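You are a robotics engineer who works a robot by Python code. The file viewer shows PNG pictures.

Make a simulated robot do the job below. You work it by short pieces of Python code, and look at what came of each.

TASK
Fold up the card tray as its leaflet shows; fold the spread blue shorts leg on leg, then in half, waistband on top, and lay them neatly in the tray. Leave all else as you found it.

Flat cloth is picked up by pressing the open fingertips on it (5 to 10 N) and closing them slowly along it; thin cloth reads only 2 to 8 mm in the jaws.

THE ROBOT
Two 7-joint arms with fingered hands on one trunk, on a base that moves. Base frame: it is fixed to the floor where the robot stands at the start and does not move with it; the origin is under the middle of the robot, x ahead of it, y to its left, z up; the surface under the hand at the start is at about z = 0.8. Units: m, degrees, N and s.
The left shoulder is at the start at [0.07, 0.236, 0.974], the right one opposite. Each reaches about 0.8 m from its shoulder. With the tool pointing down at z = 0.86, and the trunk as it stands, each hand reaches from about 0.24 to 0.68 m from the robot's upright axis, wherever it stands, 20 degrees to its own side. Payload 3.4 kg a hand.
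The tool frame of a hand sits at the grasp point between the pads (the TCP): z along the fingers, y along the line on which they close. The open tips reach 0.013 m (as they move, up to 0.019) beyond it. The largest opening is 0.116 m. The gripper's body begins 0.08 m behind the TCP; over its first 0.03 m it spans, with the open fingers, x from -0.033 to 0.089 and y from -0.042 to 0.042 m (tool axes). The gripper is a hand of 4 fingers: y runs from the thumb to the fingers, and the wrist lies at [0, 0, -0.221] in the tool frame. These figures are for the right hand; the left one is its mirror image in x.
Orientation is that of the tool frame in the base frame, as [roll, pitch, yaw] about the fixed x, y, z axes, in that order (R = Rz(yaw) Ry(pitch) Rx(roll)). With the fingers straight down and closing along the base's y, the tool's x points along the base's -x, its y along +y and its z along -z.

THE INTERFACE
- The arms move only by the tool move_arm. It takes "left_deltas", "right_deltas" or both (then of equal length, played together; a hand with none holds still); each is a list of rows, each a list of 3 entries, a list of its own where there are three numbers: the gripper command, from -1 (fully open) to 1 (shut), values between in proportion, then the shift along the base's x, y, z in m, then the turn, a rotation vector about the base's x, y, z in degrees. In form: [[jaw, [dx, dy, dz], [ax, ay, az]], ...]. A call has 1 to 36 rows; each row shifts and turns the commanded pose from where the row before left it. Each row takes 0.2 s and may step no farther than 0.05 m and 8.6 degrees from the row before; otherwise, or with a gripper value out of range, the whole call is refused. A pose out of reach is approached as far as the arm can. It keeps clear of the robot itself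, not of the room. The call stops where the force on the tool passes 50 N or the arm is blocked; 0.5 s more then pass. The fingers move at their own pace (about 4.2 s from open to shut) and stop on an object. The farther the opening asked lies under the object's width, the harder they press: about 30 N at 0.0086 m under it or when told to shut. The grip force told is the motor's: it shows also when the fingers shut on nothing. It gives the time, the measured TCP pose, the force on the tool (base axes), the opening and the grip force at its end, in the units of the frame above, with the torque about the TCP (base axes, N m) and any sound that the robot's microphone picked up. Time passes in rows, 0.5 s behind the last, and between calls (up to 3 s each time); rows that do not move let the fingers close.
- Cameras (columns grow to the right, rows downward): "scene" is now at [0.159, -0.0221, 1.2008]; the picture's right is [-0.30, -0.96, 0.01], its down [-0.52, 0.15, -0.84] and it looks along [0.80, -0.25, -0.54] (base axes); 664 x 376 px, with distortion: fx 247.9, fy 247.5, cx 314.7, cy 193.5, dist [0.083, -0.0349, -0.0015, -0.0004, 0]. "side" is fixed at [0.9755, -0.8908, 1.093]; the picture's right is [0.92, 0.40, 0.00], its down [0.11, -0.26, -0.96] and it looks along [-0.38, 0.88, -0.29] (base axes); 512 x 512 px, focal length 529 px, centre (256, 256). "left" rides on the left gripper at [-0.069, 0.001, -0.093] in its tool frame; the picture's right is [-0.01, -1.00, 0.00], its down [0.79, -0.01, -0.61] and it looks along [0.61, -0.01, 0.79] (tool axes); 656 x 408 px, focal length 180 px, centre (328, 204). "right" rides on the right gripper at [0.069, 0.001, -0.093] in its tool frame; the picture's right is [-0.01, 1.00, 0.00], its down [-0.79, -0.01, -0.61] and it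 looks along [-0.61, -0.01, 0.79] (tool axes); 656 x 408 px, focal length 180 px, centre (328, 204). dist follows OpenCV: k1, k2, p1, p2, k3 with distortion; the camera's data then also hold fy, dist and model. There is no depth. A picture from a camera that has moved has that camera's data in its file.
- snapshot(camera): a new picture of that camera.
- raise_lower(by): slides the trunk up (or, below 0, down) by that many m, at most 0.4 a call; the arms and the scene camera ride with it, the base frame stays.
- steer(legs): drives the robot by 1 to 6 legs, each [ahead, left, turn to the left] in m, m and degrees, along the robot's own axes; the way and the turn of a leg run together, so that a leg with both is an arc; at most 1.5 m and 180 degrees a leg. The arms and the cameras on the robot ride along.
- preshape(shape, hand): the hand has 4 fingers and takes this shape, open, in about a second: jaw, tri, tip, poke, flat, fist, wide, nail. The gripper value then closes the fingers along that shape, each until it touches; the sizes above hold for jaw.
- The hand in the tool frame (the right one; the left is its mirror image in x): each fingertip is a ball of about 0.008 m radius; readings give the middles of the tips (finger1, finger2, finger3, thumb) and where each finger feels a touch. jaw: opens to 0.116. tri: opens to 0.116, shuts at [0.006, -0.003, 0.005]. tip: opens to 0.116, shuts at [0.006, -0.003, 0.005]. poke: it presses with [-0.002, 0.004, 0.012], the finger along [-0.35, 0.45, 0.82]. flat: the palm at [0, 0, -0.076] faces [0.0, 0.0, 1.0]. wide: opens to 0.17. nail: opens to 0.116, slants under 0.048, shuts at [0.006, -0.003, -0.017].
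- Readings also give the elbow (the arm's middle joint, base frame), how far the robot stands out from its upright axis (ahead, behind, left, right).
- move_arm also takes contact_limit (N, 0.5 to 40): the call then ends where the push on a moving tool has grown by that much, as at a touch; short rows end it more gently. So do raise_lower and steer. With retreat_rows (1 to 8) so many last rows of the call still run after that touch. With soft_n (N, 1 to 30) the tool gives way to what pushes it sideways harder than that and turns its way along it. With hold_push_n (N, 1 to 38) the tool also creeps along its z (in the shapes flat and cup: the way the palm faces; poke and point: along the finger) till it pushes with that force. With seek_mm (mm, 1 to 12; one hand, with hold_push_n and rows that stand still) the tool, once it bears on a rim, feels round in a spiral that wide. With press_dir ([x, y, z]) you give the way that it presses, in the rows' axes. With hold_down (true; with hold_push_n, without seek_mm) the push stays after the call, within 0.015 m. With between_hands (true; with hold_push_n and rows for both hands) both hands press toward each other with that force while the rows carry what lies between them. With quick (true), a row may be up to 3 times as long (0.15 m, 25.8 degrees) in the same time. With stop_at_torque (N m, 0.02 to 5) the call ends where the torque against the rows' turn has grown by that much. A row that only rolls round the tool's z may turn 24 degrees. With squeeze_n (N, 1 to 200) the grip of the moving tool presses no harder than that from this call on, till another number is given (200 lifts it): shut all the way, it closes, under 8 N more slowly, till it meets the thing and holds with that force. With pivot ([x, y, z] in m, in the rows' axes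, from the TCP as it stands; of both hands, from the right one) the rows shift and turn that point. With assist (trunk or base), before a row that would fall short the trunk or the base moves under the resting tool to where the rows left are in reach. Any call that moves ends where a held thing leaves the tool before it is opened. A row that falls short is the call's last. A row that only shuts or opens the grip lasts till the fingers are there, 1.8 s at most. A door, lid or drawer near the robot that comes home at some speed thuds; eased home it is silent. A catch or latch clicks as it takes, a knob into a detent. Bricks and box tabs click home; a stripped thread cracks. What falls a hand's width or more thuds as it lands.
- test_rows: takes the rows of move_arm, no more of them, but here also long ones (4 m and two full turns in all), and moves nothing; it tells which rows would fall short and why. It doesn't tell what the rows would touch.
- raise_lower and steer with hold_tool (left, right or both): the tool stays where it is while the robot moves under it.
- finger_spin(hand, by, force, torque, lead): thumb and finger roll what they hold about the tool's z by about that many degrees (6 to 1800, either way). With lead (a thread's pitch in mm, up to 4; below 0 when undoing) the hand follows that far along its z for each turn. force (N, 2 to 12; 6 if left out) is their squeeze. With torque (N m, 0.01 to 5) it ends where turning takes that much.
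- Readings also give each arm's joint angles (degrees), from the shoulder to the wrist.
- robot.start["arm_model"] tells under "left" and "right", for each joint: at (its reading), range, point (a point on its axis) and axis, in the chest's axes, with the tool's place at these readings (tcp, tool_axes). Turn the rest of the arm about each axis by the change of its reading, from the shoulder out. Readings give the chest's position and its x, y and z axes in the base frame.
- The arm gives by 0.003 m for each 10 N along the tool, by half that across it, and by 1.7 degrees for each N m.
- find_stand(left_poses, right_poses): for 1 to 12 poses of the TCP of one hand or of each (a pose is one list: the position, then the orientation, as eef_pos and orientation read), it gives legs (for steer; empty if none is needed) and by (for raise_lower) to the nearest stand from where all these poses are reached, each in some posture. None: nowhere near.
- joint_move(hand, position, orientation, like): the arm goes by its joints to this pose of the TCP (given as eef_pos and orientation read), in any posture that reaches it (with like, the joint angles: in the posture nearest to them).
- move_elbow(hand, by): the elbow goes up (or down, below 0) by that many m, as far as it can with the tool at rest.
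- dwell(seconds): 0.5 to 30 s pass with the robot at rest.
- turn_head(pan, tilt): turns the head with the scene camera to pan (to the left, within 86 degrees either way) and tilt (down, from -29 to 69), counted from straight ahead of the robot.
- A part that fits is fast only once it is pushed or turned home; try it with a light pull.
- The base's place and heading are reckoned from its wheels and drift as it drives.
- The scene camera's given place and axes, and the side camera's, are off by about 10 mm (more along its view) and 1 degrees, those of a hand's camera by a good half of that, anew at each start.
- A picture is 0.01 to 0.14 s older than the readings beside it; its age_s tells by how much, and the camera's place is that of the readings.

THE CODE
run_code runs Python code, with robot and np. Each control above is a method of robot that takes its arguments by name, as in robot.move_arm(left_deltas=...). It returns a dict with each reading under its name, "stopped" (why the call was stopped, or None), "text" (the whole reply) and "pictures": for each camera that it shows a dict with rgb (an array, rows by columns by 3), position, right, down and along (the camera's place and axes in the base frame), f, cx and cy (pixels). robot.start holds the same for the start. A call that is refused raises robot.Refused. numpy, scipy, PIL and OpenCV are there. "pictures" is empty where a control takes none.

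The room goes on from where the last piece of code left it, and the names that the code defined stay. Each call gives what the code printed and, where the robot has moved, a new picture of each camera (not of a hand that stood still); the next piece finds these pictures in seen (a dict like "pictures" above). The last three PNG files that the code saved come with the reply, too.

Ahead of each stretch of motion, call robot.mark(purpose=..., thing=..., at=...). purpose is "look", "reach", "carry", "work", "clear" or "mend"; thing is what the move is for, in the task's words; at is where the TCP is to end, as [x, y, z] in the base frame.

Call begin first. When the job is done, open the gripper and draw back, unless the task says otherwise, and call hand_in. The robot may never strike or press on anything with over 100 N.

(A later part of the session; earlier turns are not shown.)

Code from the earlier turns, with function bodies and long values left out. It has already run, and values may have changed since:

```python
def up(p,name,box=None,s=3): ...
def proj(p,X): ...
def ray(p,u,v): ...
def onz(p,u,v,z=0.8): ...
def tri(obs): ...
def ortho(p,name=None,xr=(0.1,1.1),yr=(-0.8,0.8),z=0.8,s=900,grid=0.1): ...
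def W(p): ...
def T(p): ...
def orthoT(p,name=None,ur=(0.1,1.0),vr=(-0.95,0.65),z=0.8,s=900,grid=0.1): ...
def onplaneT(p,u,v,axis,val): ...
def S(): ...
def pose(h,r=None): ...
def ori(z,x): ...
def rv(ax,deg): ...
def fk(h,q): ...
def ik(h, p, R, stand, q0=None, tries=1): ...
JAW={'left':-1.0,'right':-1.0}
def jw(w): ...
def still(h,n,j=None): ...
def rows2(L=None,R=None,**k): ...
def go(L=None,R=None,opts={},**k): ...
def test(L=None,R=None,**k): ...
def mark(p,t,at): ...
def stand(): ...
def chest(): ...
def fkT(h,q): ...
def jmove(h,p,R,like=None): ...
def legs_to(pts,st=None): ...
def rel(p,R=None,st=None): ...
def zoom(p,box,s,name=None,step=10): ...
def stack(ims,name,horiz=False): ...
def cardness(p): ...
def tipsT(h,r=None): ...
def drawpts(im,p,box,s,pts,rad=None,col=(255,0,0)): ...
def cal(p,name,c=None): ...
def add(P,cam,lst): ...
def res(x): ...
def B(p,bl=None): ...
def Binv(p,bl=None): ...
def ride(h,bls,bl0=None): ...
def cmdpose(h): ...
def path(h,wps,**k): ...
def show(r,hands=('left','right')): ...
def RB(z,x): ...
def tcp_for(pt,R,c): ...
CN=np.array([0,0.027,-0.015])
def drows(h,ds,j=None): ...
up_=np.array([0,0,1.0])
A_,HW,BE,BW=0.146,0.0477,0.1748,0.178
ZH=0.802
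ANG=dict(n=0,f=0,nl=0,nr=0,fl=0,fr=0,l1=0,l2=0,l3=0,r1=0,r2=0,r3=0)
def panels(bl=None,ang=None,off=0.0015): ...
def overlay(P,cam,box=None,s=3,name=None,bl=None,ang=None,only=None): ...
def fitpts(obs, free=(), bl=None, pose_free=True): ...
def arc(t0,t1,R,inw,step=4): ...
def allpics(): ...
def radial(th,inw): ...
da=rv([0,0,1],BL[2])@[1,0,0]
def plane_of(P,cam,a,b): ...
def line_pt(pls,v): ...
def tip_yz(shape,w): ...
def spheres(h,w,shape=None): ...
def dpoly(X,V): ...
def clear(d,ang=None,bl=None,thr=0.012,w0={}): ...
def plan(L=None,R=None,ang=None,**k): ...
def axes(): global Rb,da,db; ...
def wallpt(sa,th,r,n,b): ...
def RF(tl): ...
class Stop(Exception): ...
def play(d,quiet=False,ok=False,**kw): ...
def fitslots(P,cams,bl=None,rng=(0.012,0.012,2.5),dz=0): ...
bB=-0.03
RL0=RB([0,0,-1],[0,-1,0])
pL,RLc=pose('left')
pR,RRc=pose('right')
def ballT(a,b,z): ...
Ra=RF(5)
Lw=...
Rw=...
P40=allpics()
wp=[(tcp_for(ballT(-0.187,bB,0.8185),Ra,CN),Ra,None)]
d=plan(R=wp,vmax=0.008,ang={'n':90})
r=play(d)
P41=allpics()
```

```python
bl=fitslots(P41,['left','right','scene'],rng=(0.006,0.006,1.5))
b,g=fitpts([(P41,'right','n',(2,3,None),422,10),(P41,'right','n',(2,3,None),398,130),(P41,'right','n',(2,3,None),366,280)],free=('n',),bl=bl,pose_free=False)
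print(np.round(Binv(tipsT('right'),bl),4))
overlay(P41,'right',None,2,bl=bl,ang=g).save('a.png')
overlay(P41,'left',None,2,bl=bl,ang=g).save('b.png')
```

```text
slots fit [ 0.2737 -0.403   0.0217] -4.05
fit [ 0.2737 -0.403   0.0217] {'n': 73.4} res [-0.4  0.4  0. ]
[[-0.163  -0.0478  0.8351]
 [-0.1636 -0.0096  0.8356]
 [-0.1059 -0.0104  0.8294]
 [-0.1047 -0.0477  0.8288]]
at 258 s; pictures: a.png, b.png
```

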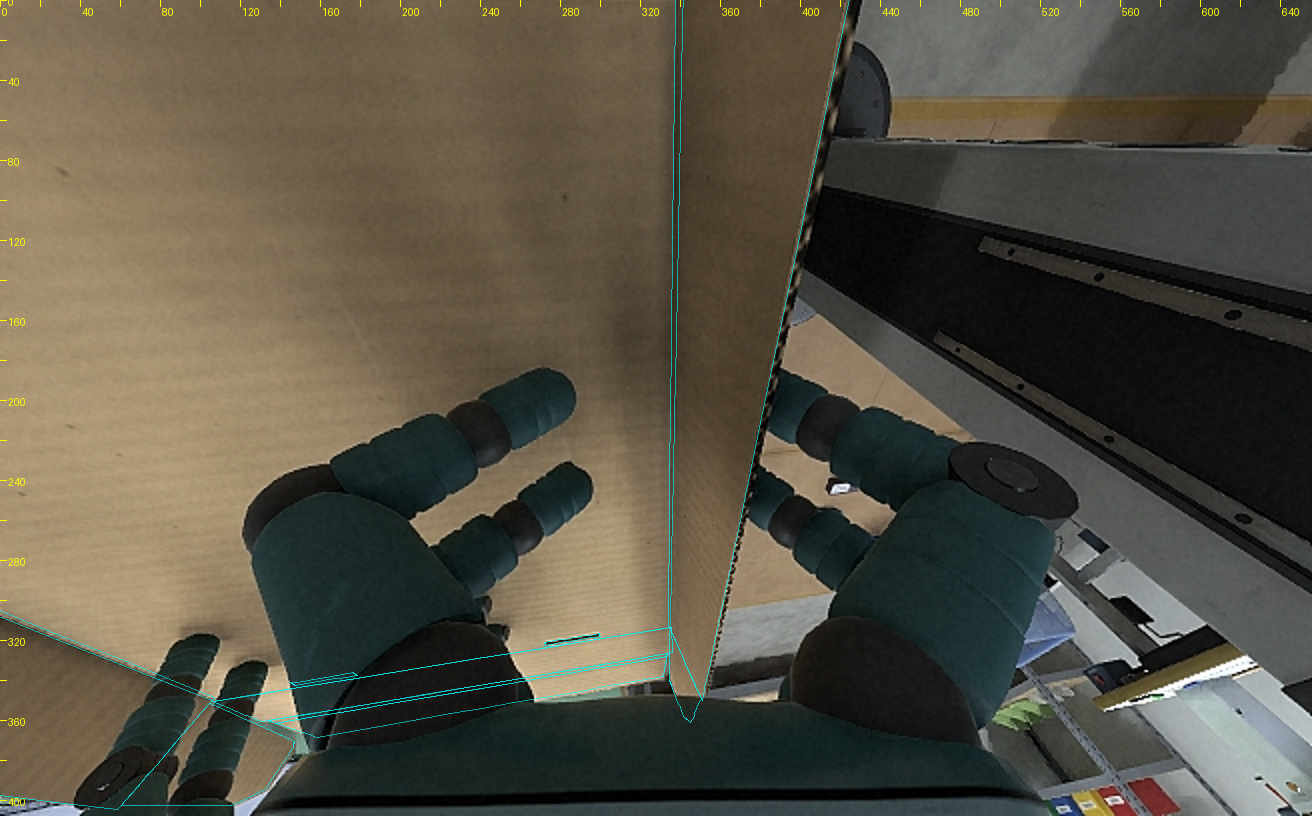

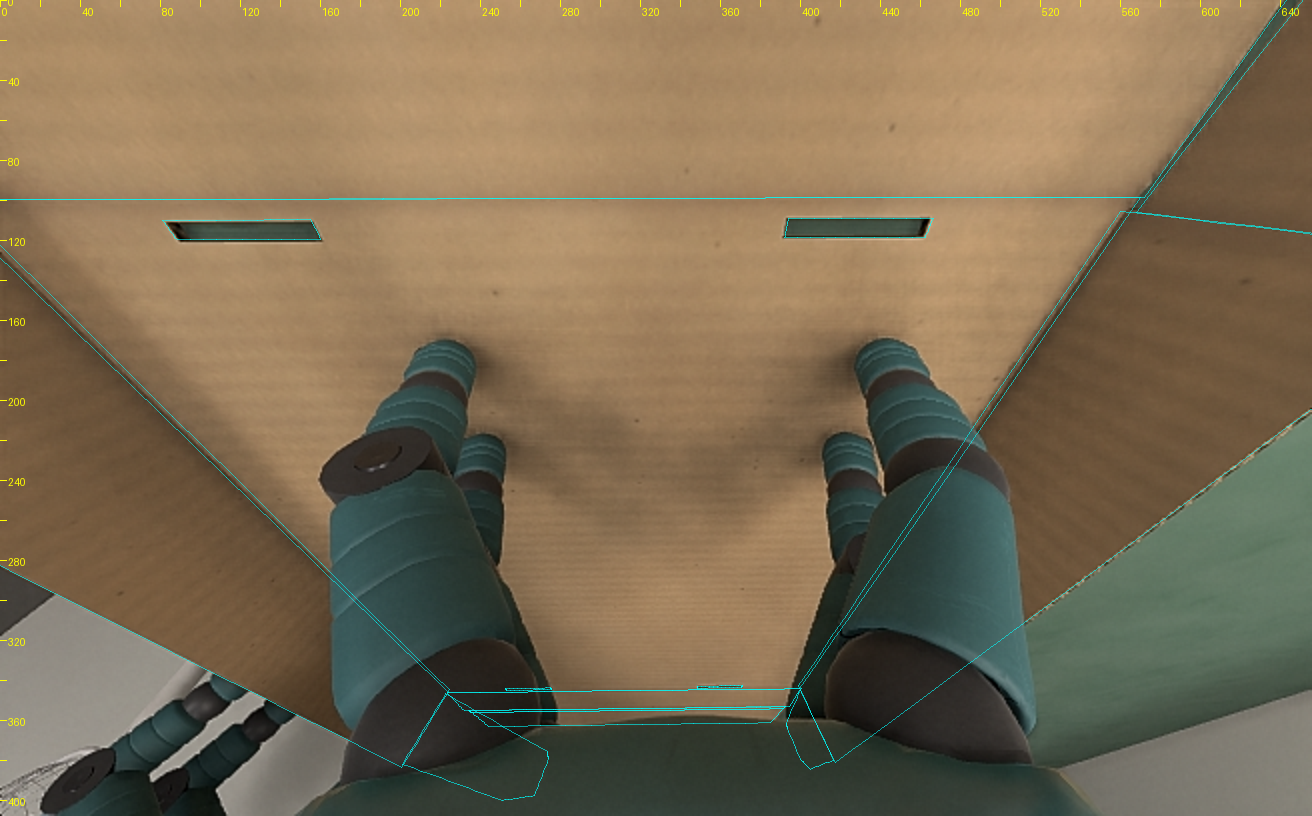

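```python
BL=np.array(bl);axes();ANG['n']=73.4
ws=np.linspace(0.046,0.09,9)[1:]
rowsR=[];rowsL=[]
for i,w in enumerate(ws):
    dp=da*(0.025+0.007)/8+up_*(0.002 if i<5 else 0)
    rowsR.append([jw(w),W(dp).tolist(),[0,0,0]]);rowsL.append([-1,[0,0,-0.001 if i<2 else 0],[0,0,0]])
rowsR+=[[jw(0.09),[0,0,0],[0,0,0]]];rowsL+=[[-1,[0,0,0],[0,0,0]]]
mark('work','card tray: near long wall',pose('right')[0]+da*0.032+up_*0.01)
r=play({'left_deltas':rowsL,'right_deltas':rowsR})
P42=allpics()
print(r['right_fingertips']);print(np.round(Binv(tipsT('right')),4))
overlay(P42,'right',None,2,ang={'n':85}).save('a.png')
```

```text
t 260.1 stopped: None
  left p [ 0.3033 -0.2861  0.8135] B [0.0297 0.1169] z [ 0.  0. -1.] x [-0. -1. -0.] F [ 5.  -0.5 22. ] w 0.1159 g 0.0 q [87, 33, -113, 106, -100, 68, 76] el [ 0.21 -0.02  1.15]
  right p [ 0.1695 -0.4303  0.8327] B [-0.1042 -0.0272] z [-0.14  0.   -0.99] x [-0.01 -1.   -0.  ] F [-7.5 -0.2  5.9] w 0.0874 g 0.0 q [92, 24, -117, 122, -94, 66, 98] el [ 0.23 -0.71  1.17]
   left_touch : [[-0.0183, 0.0657, 0.0098], [0.0186, 0.0657, 0.0095], [0.0189, -0.066, 0.0107], [-0.019, -0.0658, 0.0116]]
   right_touch : [[0.0188, 0.0459, -0.0085], [-0.0186, 0.0456, -0.0099], None, None]
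[[0.018, 0.0499, 0.004], [-0.0189, 0.0498, 0.0045], [-0.0187, -0.0525, 0.0047], [0.0186, -0.0531, 0.0053]]
[[-0.1543 -0.0448  0.8358]
 [-0.154  -0.0079  0.8354]
 [-0.0527 -0.0089  0.8206]
 [-0.0525 -0.0462  0.8198]]
at 260 s; pictures: scene, right, side, a.png
```

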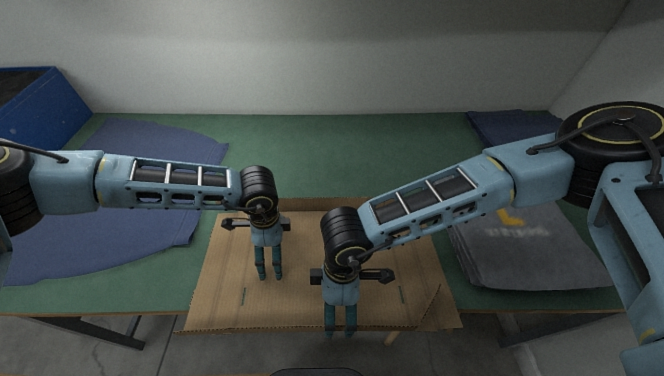

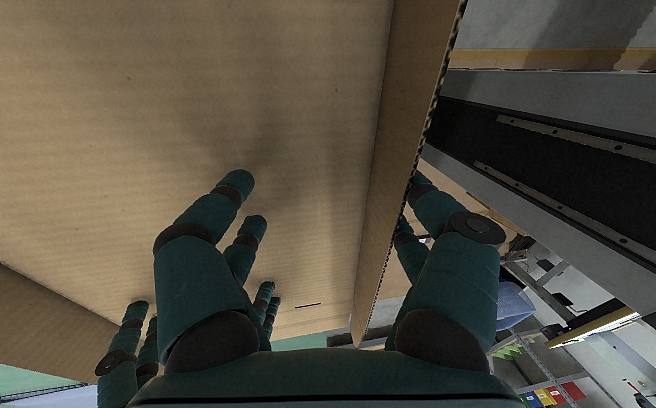

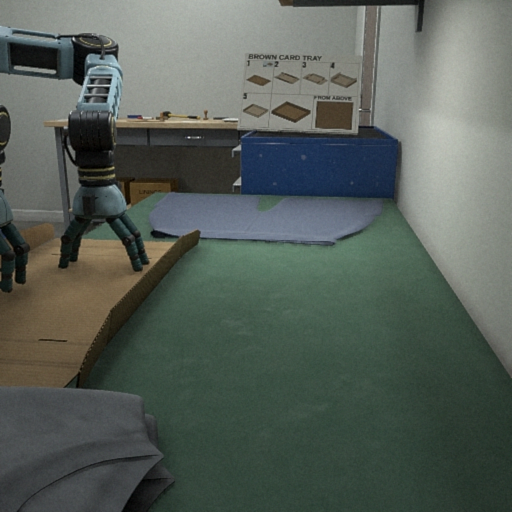

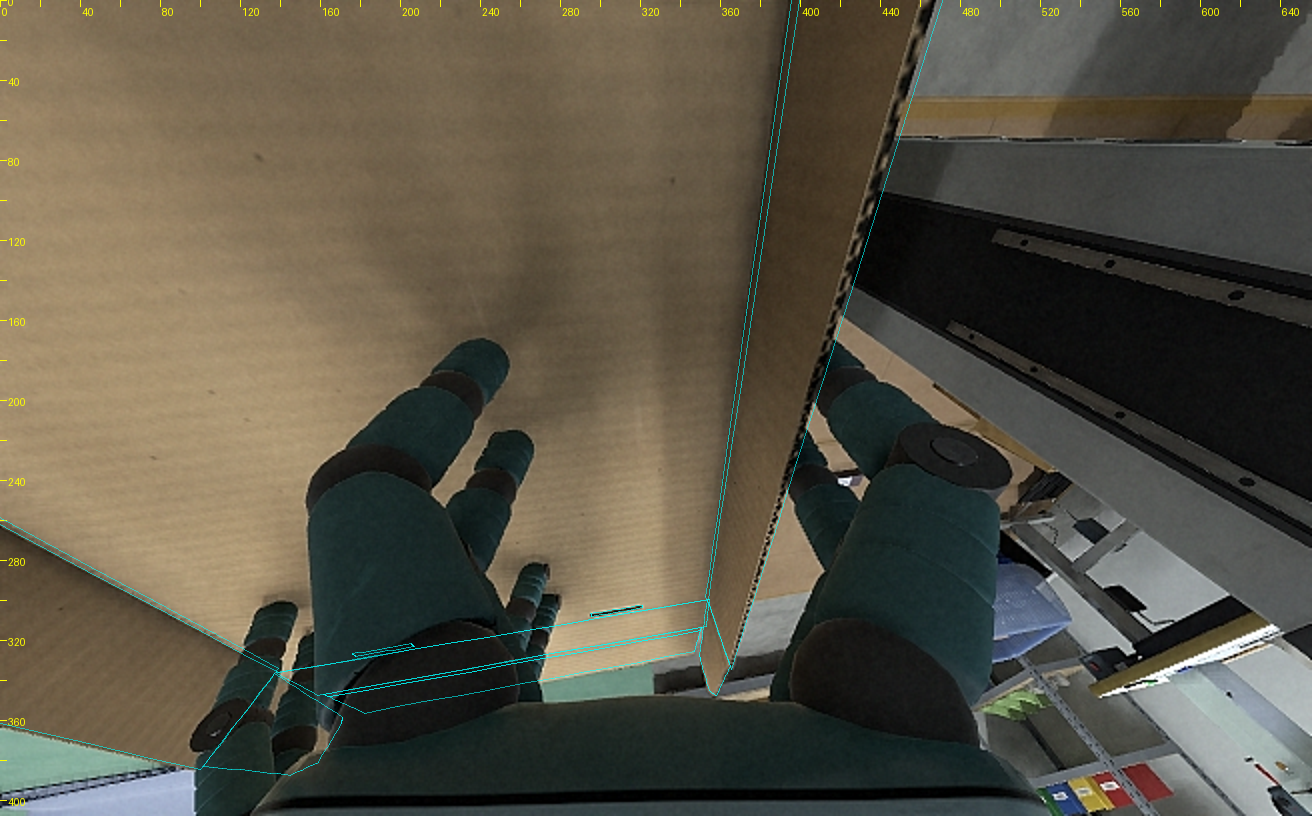

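```python
bl=fitslots(P42,['left','right','scene'],rng=(0.005,0.005,1.2))
b,g=fitpts([(P42,'right','n',(2,3,None),457,10),(P42,'right','n',(2,3,None),428,120),(P42,'right','n',(2,3,None),385,270)],free=('n',),bl=bl,pose_free=False)
BL=np.array(bl);axes();ANG['n']=float(g['n'])
pc_,Rc_=cmdpose('right');ct=np.array([0,0.0457,-0.009]);cw=pc_+Rc_@ct
wp=[]
for tl,dz in ((11,0),(13.3,-0.001),(14.5,-0.0035),(15.2,-0.006)):
    Rq=RF(tl);wp.append((tcp_for(cw+up_*dz+da*(-dz)*0.15,Rq,ct),Rq,None))
d=rows2(R=wp,vmax=0.003,wmax=1.5);print(len(d['right_deltas']))
mark('work','card tray: hold floor and near wall',wp[-1][0])
r=play(d)
P43=allpics()
print(np.round(Binv(tipsT('right')),4),np.round(T(r['left_wrist_force']),1),np.round(T(r['right_wrist_torque']),2))
overlay(P43,'right',None,2).save('a.png')
```

```text
slots fit [ 0.2745 -0.4028  0.1015] -4.08
fit [ 0.2745 -0.4028  0.1015] {'n': 87.5} res [-1.5  0.5  1.6]
8
t 262.4 stopped: None
  right p [ 0.1691 -0.4298  0.8279] B [-0.1054 -0.0269] z [-0.22  0.   -0.97] x [-0. -1. -0.] F [-7.3 -2.8 26.6] w 0.087 g 0.1 q [90, 24, -116, 118, -89, 66, 92] el [ 0.23 -0.71  1.16]
   left_touch : [[-0.019, 0.0658, 0.0112], [0.0192, 0.0664, 0.0107], [0.0188, -0.0676, 0.0113], [-0.0194, -0.0657, 0.0103]]
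   right_touch : [[0.0194, 0.0484, -0.0108], [-0.0193, 0.048, -0.0111], [-0.0181, -0.0573, 0.0129], [0.0187, -0.0582, 0.0116]]
[[-0.1584 -0.0455  0.8358]
 [-0.1585 -0.0082  0.8356]
 [-0.0554 -0.0076  0.8117]
 [-0.056  -0.0463  0.8119]] [ 6.8  0.2 21.8] [-0.2  -0.97 -0.01]
at 262 s; pictures: scene, right, side, a.png
```

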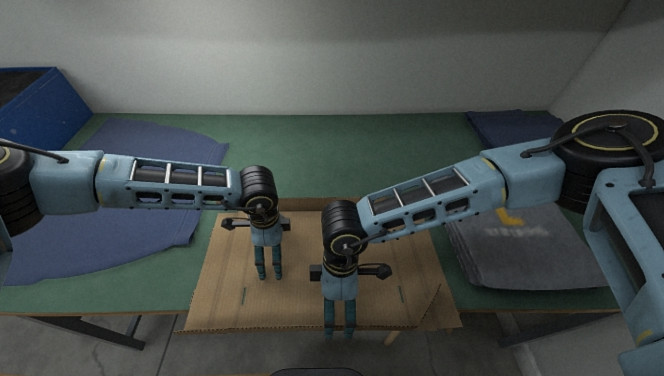

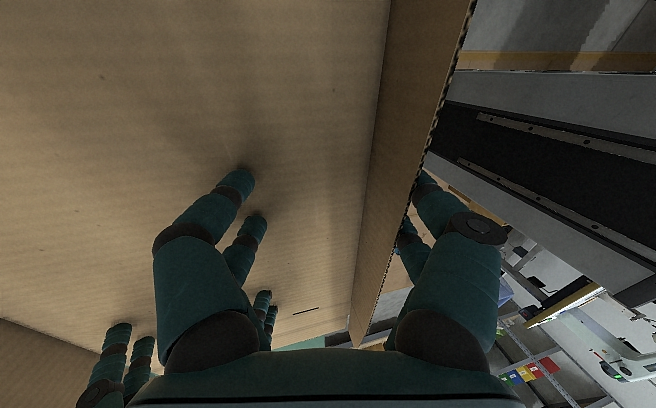

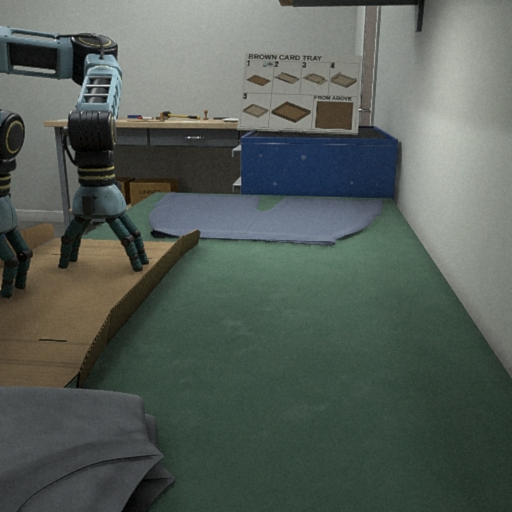

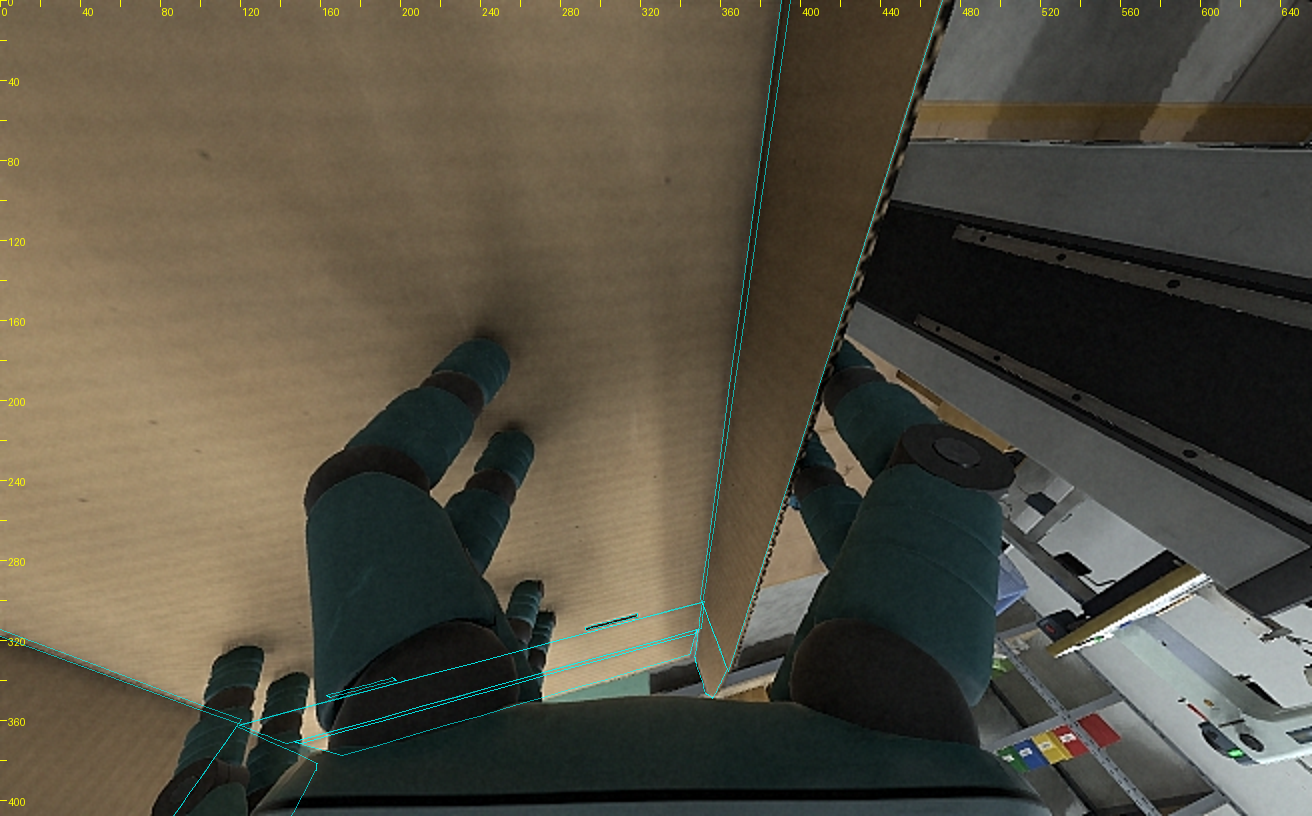

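```python
def earball(sa,sb,t,s,l,w,n):
    t=np.radians(t);s=np.radians(s);eb=np.array([0,1.,0]);o=np.array([sa*A_,sb*BE,ZH]);d=np.array([sa*np.cos(t),0,np.sin(t)]);m=np.array([-sa*np.sin(t),0,np.cos(t)])
    x=sb*eb*np.cos(s)+m*np.sin(s);mm=m*np.cos(s)-sb*eb*np.sin(s)
    return B(o+x*l+d*w-mm*n)
def handdist(h,p,R,w,V,shape='jaw'):
    sp=spheres(h,w,shape);X=p+sp[:,:3]@R.T;return (dpoly(X,V)-sp[:,3]-0.0015).min()
def earpose(h,sa,sb,s,R,l=0.068,w=0.026,gap=0.0,wd=0.116):
    k=('n' if sa<0 else 'f');e=k+('l' if sb>0 else 'r');y,z=tip_yz('jaw',wd);c=np.array([sb*0.019,-sa*y,z])
    V=panels(None,{e:s},0)[e];n=0.03
    for _ in range(12):
        p=tcp_for(earball(sa,sb,ANG[k],s,l,w,n),R,c);n-=handdist(h,p,R,wd,V)-gap
    return p
R10=RF(10);Rm=RF(-20)
pL,_=pose('left')
pFL0=earpose('left',1,1,-7,R10,gap=0.012)
Lw=[(pL+[0.004,0.004,0.03],RF(2),-1),(np.r_[(pL[:2]*0.6+pFL0[:2]*0.4),0.885],RF(6),None),(np.r_[pFL0[:2]+[0.004,-0.01],0.882],R10,None),(pFL0+[0.003,0,0],R10,None)]
for s in (0,15,30,45,60,75,90,105,118,130): Lw.append((earpose('left',1,1,s,R10),R10,None))
d=plan(L=Lw,vmax=0.025)
for w in Lw: print(np.round(Binv(w[0]),3))
for s in (0,90,170):
    for R_ in (Rm,RF(-12),RF(0)):
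        p=earpose('left',-1,1,s,R_);print(s,np.round(Binv(p),3),ik('left',p,R_,stand()))
```

```text
20 rows: ['every row is in reach']
  near ('left', 'base') min -3.7 mm at row 1 of 20, end 30.2
  near ('left', 'fl') min -6.6 mm at row 13 of 20, end 48.9
  near ('left', 'table') min -0.7 mm at row 1 of 20, end 33.2
[0.033 0.121 0.844]
[0.067 0.173 0.885]
[0.127 0.248 0.882]
[0.126 0.258 0.834]
[0.102 0.262 0.84 ]
[0.084 0.263 0.844]
[0.067 0.26  0.848]
[0.05  0.251 0.852]
[0.037 0.238 0.856]
[0.027 0.222 0.858]
[0.022 0.204 0.86 ]
[0.022 0.185 0.86 ]
[0.025 0.17  0.859]
[0.032 0.157 0.857]
0 [-0.095  0.262  0.854] (np.float64(46.6), array([ 112.,   74., -147.,  144., -129.,   61.,   78.]), array([0.057, 0.111, 1.192]), array([ 0.164, -0.137,  1.051]))
0 [-0.094  0.262  0.846] (np.float64(23.9), array([ 113.,   73., -147.,  144., -123.,   62.,   76.]), array([0.062, 0.109, 1.196]), array([ 0.167, -0.14 ,  1.056]))
0 [-0.095  0.262  0.832] (np.float64(0.0), array([  88.,   77., -120.,  142., -116.,   71.,   69.]), array([0.052, 0.113, 1.164]), array([ 0.179, -0.141,  1.053]))
90 [-0.019  0.204  0.858] (np.float64(0.0), array([  90.,   62., -118.,  142., -133.,   71.,   90.]), array([0.118, 0.081, 1.167]), array([ 0.18 , -0.199,  1.066]))
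90 [-0.015  0.203  0.849] (np.float64(0.0), array([  92.,   59., -118.,  135., -121.,   69.,   83.]), array([0.13 , 0.074, 1.173]), array([ 0.213, -0.199,  1.066]))
90 [-0.013  0.204  0.835] (np.float64(0.0), array([  92.,   54., -117.,  124., -103.,   69.,   72.]), array([0.148, 0.059, 1.174]), array([ 0.261, -0.199,  1.057]))
170 [-0.063  0.129  0.856] (np.float64(0.0), array([  86.,   41., -116.,  143., -134.,   81.,  110.]), array([0.189, 0.012, 1.153]), array([ 0.135, -0.274,  1.064]))
170 [-0.062  0.128  0.847] (np.float64(0.0), array([  88.,   41., -115.,  138., -123.,   76.,  103.]), array([0.189, 0.013, 1.161]), array([ 0.166, -0.275,  1.064]))
170 [-0.06   0.128  0.833] (np.float64(0.0), array([  89.,   40., -115.,  129., -107.,   70.,   91.]), array([0.192, 0.009, 1.165]), array([ 0.214, -0.275,  1.055]))
at 262 s; pictures: scene, side
```

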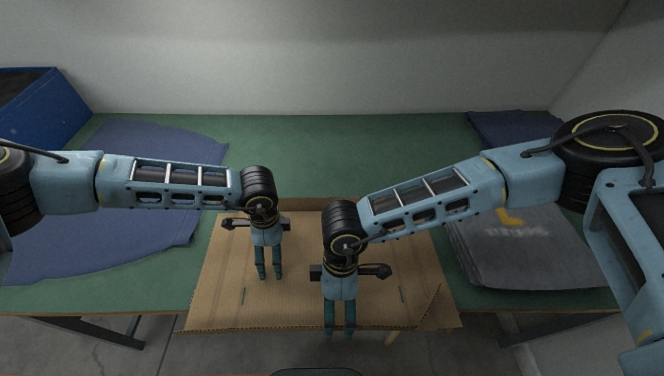

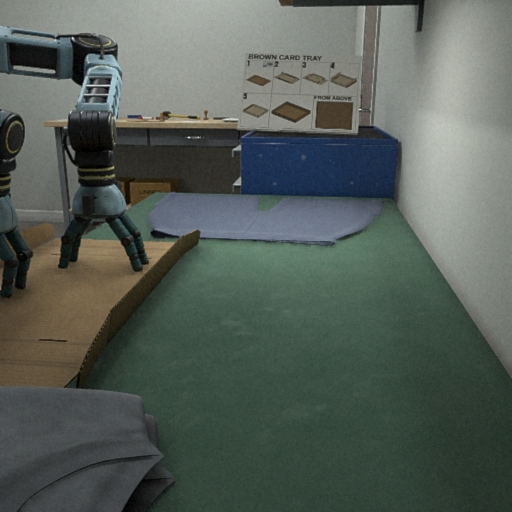

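```python
R3=RF(4)
p0=earpose('left',-1,1,0,R3,w=0.028,gap=0.009)
Lw=[(pL+[0.0,0.002,0.028],RF(1),-1),(np.r_[(pL[:2]*0.5+p0[:2]*0.5),0.868],RF(4),None),(np.r_[p0[:2]+[0.003,-0.012],0.866],RF(6),None),(p0+[-0.001,0,0],R3,None)]
for s in (5,20,35,50,65,80,95,110,125,138,150): Lw.append((earpose('left',-1,1,s,R3,w=0.028),R3,None))
d=plan(L=Lw,vmax=0.022)
for w in Lw: print(np.round(Binv(w[0]),3))
```

```text
23 rows: ['every row is in reach']
  near ('left', 'base') min -4.1 mm at row 1 of 23, end 11.5
  near ('left', 'nl') min -6.7 mm at row 14 of 23, end 35.9
  near ('left', 'l1') min 11.6 mm at row 17 of 23, end 19.4
  near ('left', 'l2') min 11.3 mm at row 16 of 23, end 61.6
  near ('left', 'l3') min 9.5 mm at row 14 of 23, end 67.9
  near ('left', 'table') min -1.1 mm at row 1 of 23, end 14.5
[0.029 0.119 0.842]
[-0.038  0.189  0.868]
[-0.102  0.25   0.866]
[-0.106  0.262  0.829]
[-0.09   0.263  0.829]
[-0.071  0.263  0.83 ]
[-0.053  0.257  0.831]
[-0.037  0.247  0.832]
[-0.024  0.233  0.832]
[-0.016  0.216  0.833]
[-0.012  0.197  0.833]
[-0.014  0.179  0.833]
[-0.02   0.162  0.832]
[-0.029  0.149  0.832]
[-0.039  0.139  0.832]
at 262 s; pictures: scene, side
```

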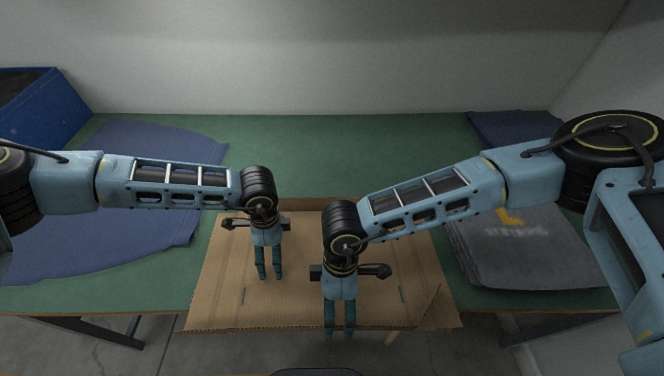

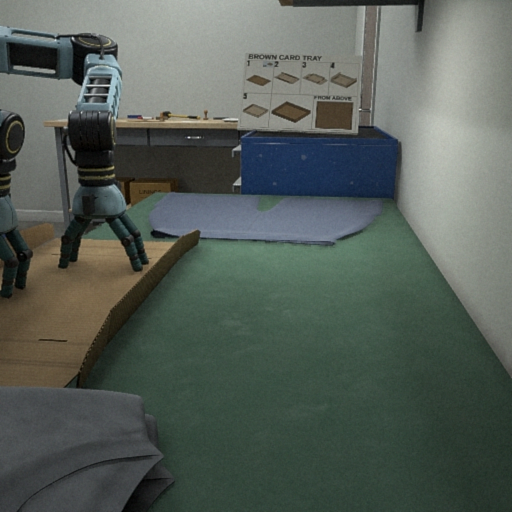

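```python
R7=RF(7)
La=[(pL+[0.0,0.002,0.028],RF(1),-1),(B([-0.035,0.185,0.870]),RF(4),None),(B([-0.104,0.252,0.868]),R7,None),(B([-0.112,0.26,0.858]),R7,None),(p0+[-0.002,0,0],R3,None)]
d=plan(L=La,vmax=0.024)
mark('reach','card tray: near left ear',La[-1][0])
r=play(d)
Lb=[(earpose('left',-1,1,s,R3,w=0.028),R3,-1) for s in (5,20,35,50,65,80,95,110,125,138,150)]
mark('work','card tray: near left ear',Lb[-1][0])
r=go(L=Lb,vmax=0.02)
P44=allpics()
print(np.round(T(r['right_wrist_force']),1))
overlay(P44,'left',None,2,ang={'nl':150}).save('a.png')
```

```text
13 rows: ['every row is in reach']
  near ('left', 'base') min -3.6 mm at row 1 of 13, end 58.2
  near ('left', 'nl') min 11.0 mm at row 13 of 13, end 11.0
  near ('left', 'l2') min 11.5 mm at row 13 of 13, end 11.5
  near ('left', 'l3') min 8.7 mm at row 13 of 13, end 8.7
  near ('left', 'table') min -0.6 mm at row 1 of 13, end 11.7
t 266.3 stopped: None
  left p [ 0.1675 -0.1405  0.8272] B [-0.1065  0.2624] z [-0.07  0.   -1.  ] x [-0.01 -1.   -0.  ] F [ 0.2 -0.4  0.3] w 0.1156 g 0.0 q [92, 75, -124, 139, -111, 71, 66] el [0.06 0.11 1.16]
   right_touch : [[0.0195, 0.05, -0.011], [-0.019, 0.0498, -0.0116], [-0.0196, -0.0565, 0.0121], [0.017, -0.0568, 0.013]]
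t 269.3 stopped: None
  left p [ 0.2357 -0.2635  0.8325] B [-0.0386  0.1393] z [-0.07  0.   -1.  ] x [ 0. -1. -0.] F [ 1.1 -0.  -0.3] w 0.1156 g 0.0 q [89, 42, -113, 121, -100, 71, 81] el [0.18 0.01 1.16]
   left_touch : [None, [0.0226, 0.0724, 0.0108], None, None]
   right_touch : [[0.019, 0.0502, -0.0106], [-0.0191, 0.0498, -0.0112], [-0.0193, -0.0558, 0.012], [0.0179, -0.0575, 0.0123]]
[-6.5 -3.9 25.1]
at 269 s; pictures: scene, left, side, a.png
```

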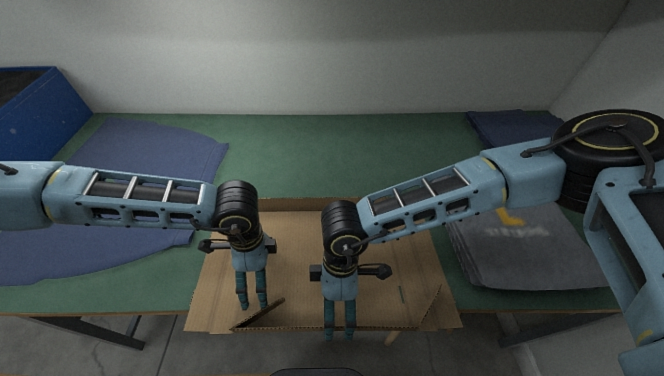

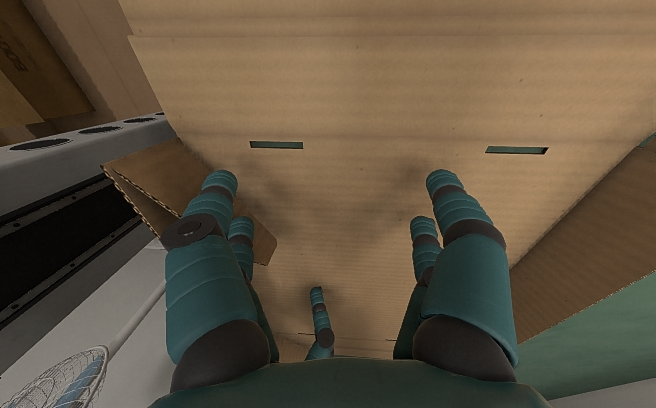

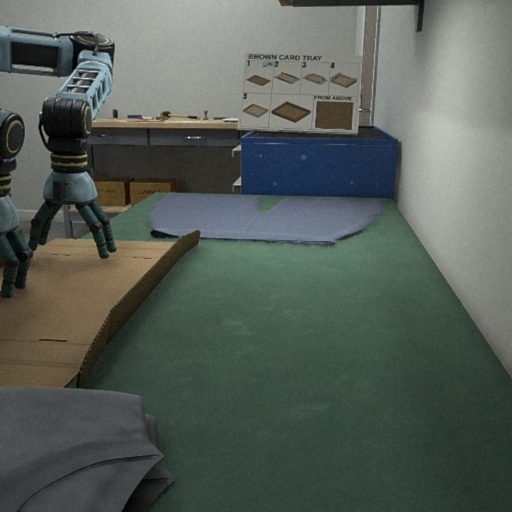

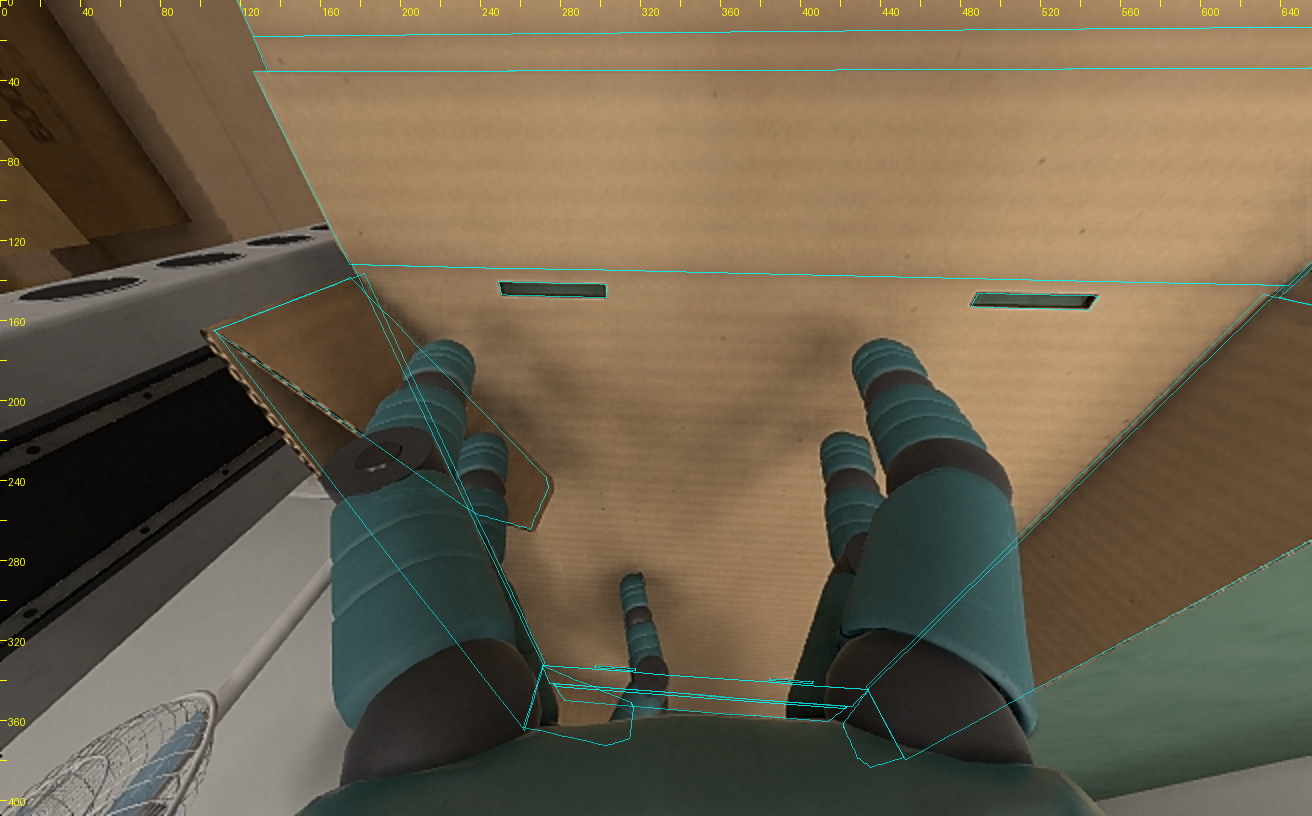

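```python
b,g=fitpts([(P44,'left','n',(2,3,None),107,169),(P44,'left','n',(2,3,None),140,211),(P44,'left','n',(2,3,None),158,234)],free=('n',),pose_free=False)
ANG['n']=float(g['n'])
Lb=[(earpose('left',-1,1,s,R3,w=0.028),R3,-1) for s in (158,165,171)]
mark('work','card tray: near left ear',Lb[-1][0])
r=go(L=Lb,vmax=0.008,opts=dict(contact_limit=4))
P45=allpics()
overlay(P45,'left',(60,100,400,380),4,ang={'nl':171}).save('a.png')
```

```text
fit [ 0.2745 -0.4028  0.1015] {'n': 85.4} res [-0. -0.  0.]
t 271.3 stopped: None
  left p [ 0.212  -0.2752  0.8308] B [-0.0622  0.1277] z [-0.07 -0.01 -1.  ] x [ 0.   -1.    0.01] F [ 1.3 -0.2  0.2] w 0.1156 g 0.1 q [89, 40, -115, 125, -102, 70, 86] el [0.19 0.01 1.16]
   left_touch : [None, [0.0218, 0.0745, 0.01], None, None]
   right_touch : [[0.0191, 0.0501, -0.0112], [-0.0196, 0.0502, -0.0111], [-0.0196, -0.0562, 0.0126], [0.0169, -0.0568, 0.0125]]
at 271 s; pictures: scene, left, side, a.png
```

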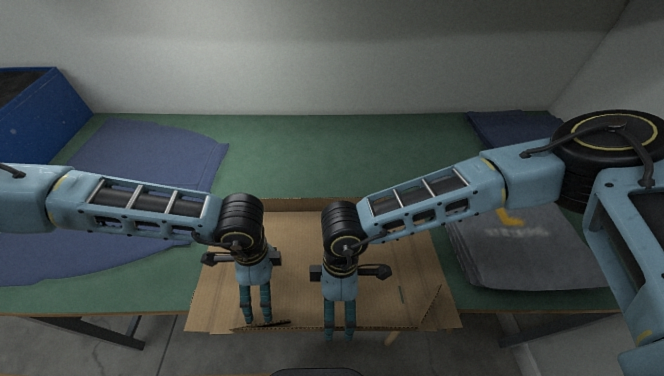

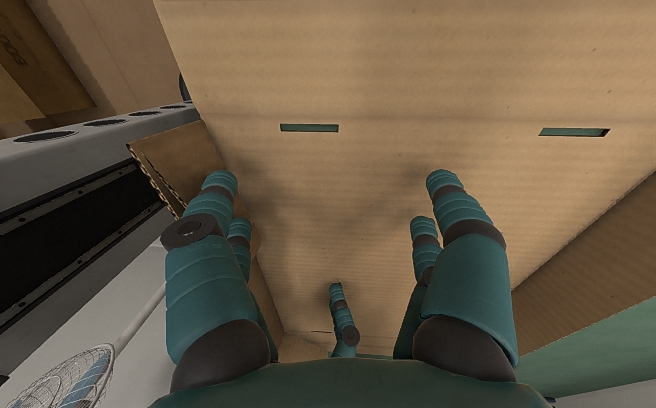

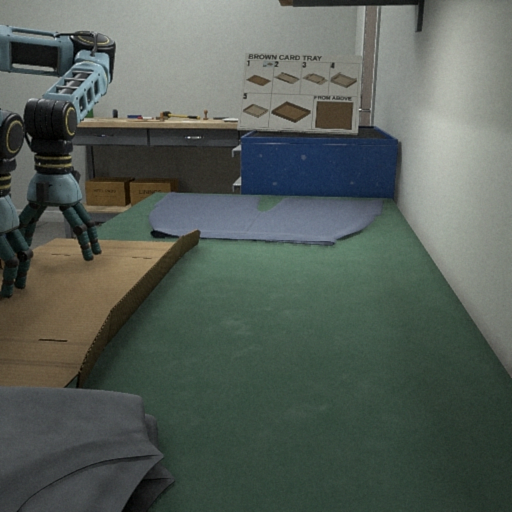

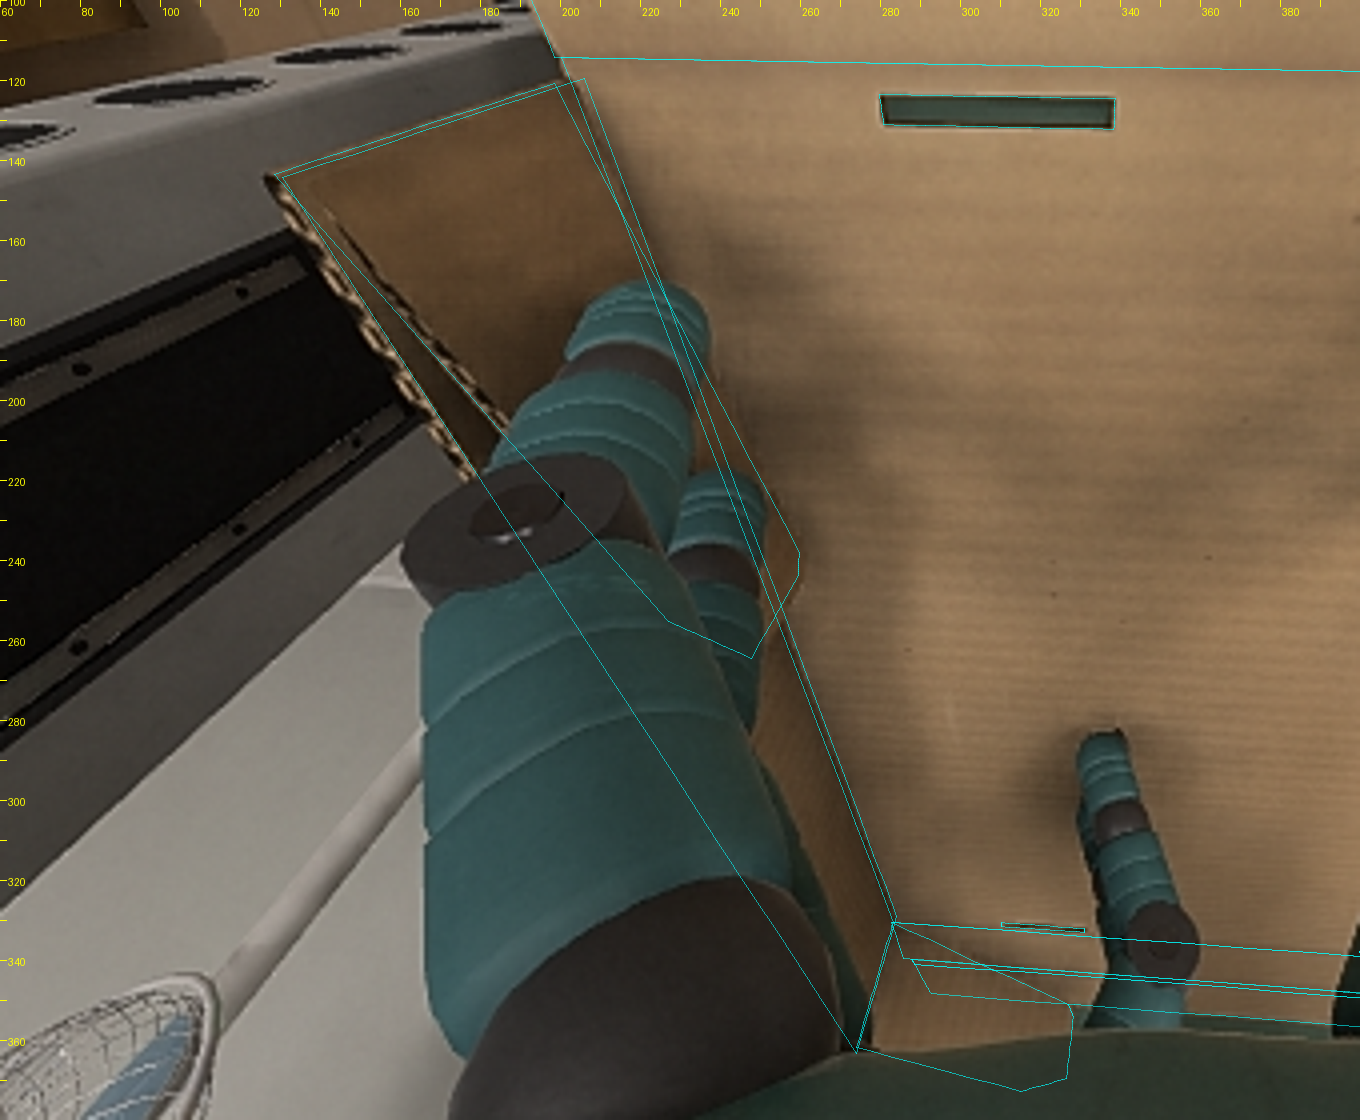

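```python
R16=RF(17)
pFL0=earpose('left',1,1,-7,R16,gap=0.011)
La=[(earpose('left',-1,1,s,R3,w=w_),R3,-1) for s,w_ in ((150,0.029),(130,0.032),(112,0.038))]
La+=[(B([0.012,0.21,0.868]),RF(9),None),(B([0.06,0.235,0.89]),RF(14),None),(np.r_[pFL0[:2]+[0.004,-0.004],0.887],R16,None),(np.r_[pFL0[:2]+[0.01,0],0.872],R16,None),(pFL0+[0.002,0,0],R16,None)]
d=plan(L=La,vmax=0.024,ang={'nl':88})
print([np.round(Binv(w[0]),3) for w in La])
mark('reach','card tray: far left ear',La[-1][0])
r=play(d)
P46=allpics()
overlay(P46,'left',None,2,ang={'nl':88}).save('a.png')
overlay(P46,'scene',(150,170,500,376),4,ang={'nl':88}).save('b.png')
```

```text
14 rows: ['every row is in reach']
  near ('left', 'base') min 11.3 mm at row 1 of 14, end 66.8
  near ('left', 'nl') min -6.1 mm at row 3 of 14, end 109.8
  near ('left', 'table') min 11.0 mm at row 14 of 14, end 11.0
[array([-0.04 ,  0.139,  0.834]), array([-0.025,  0.157,  0.838]), array([-0.017,  0.177,  0.845]), array([0.012, 0.21 , 0.868]), array([0.06 , 0.235, 0.89 ]), array([0.128, 0.254, 0.887]), array([0.134, 0.258, 0.872]), array([0.126, 0.258, 0.843])]
t 274.6 stopped: None
  left p [ 0.3997 -0.1445  0.843 ] B [0.1257 0.2581] z [-0.29  0.01 -0.96] x [-0.01 -1.   -0.01] F [1.7 0.  0. ] w 0.1156 g 0.2 q [87, 33, -109, 66, -75, 85, 29] el [ 0.21 -0.02  1.15]
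   right_touch : [[0.0182, 0.0498, -0.0108], [-0.0189, 0.0495, -0.0113], [-0.019, -0.0566, 0.0115], [0.0176, -0.0566, 0.0116]]
at 275 s; pictures: scene, left, side, a.png, b.png
```

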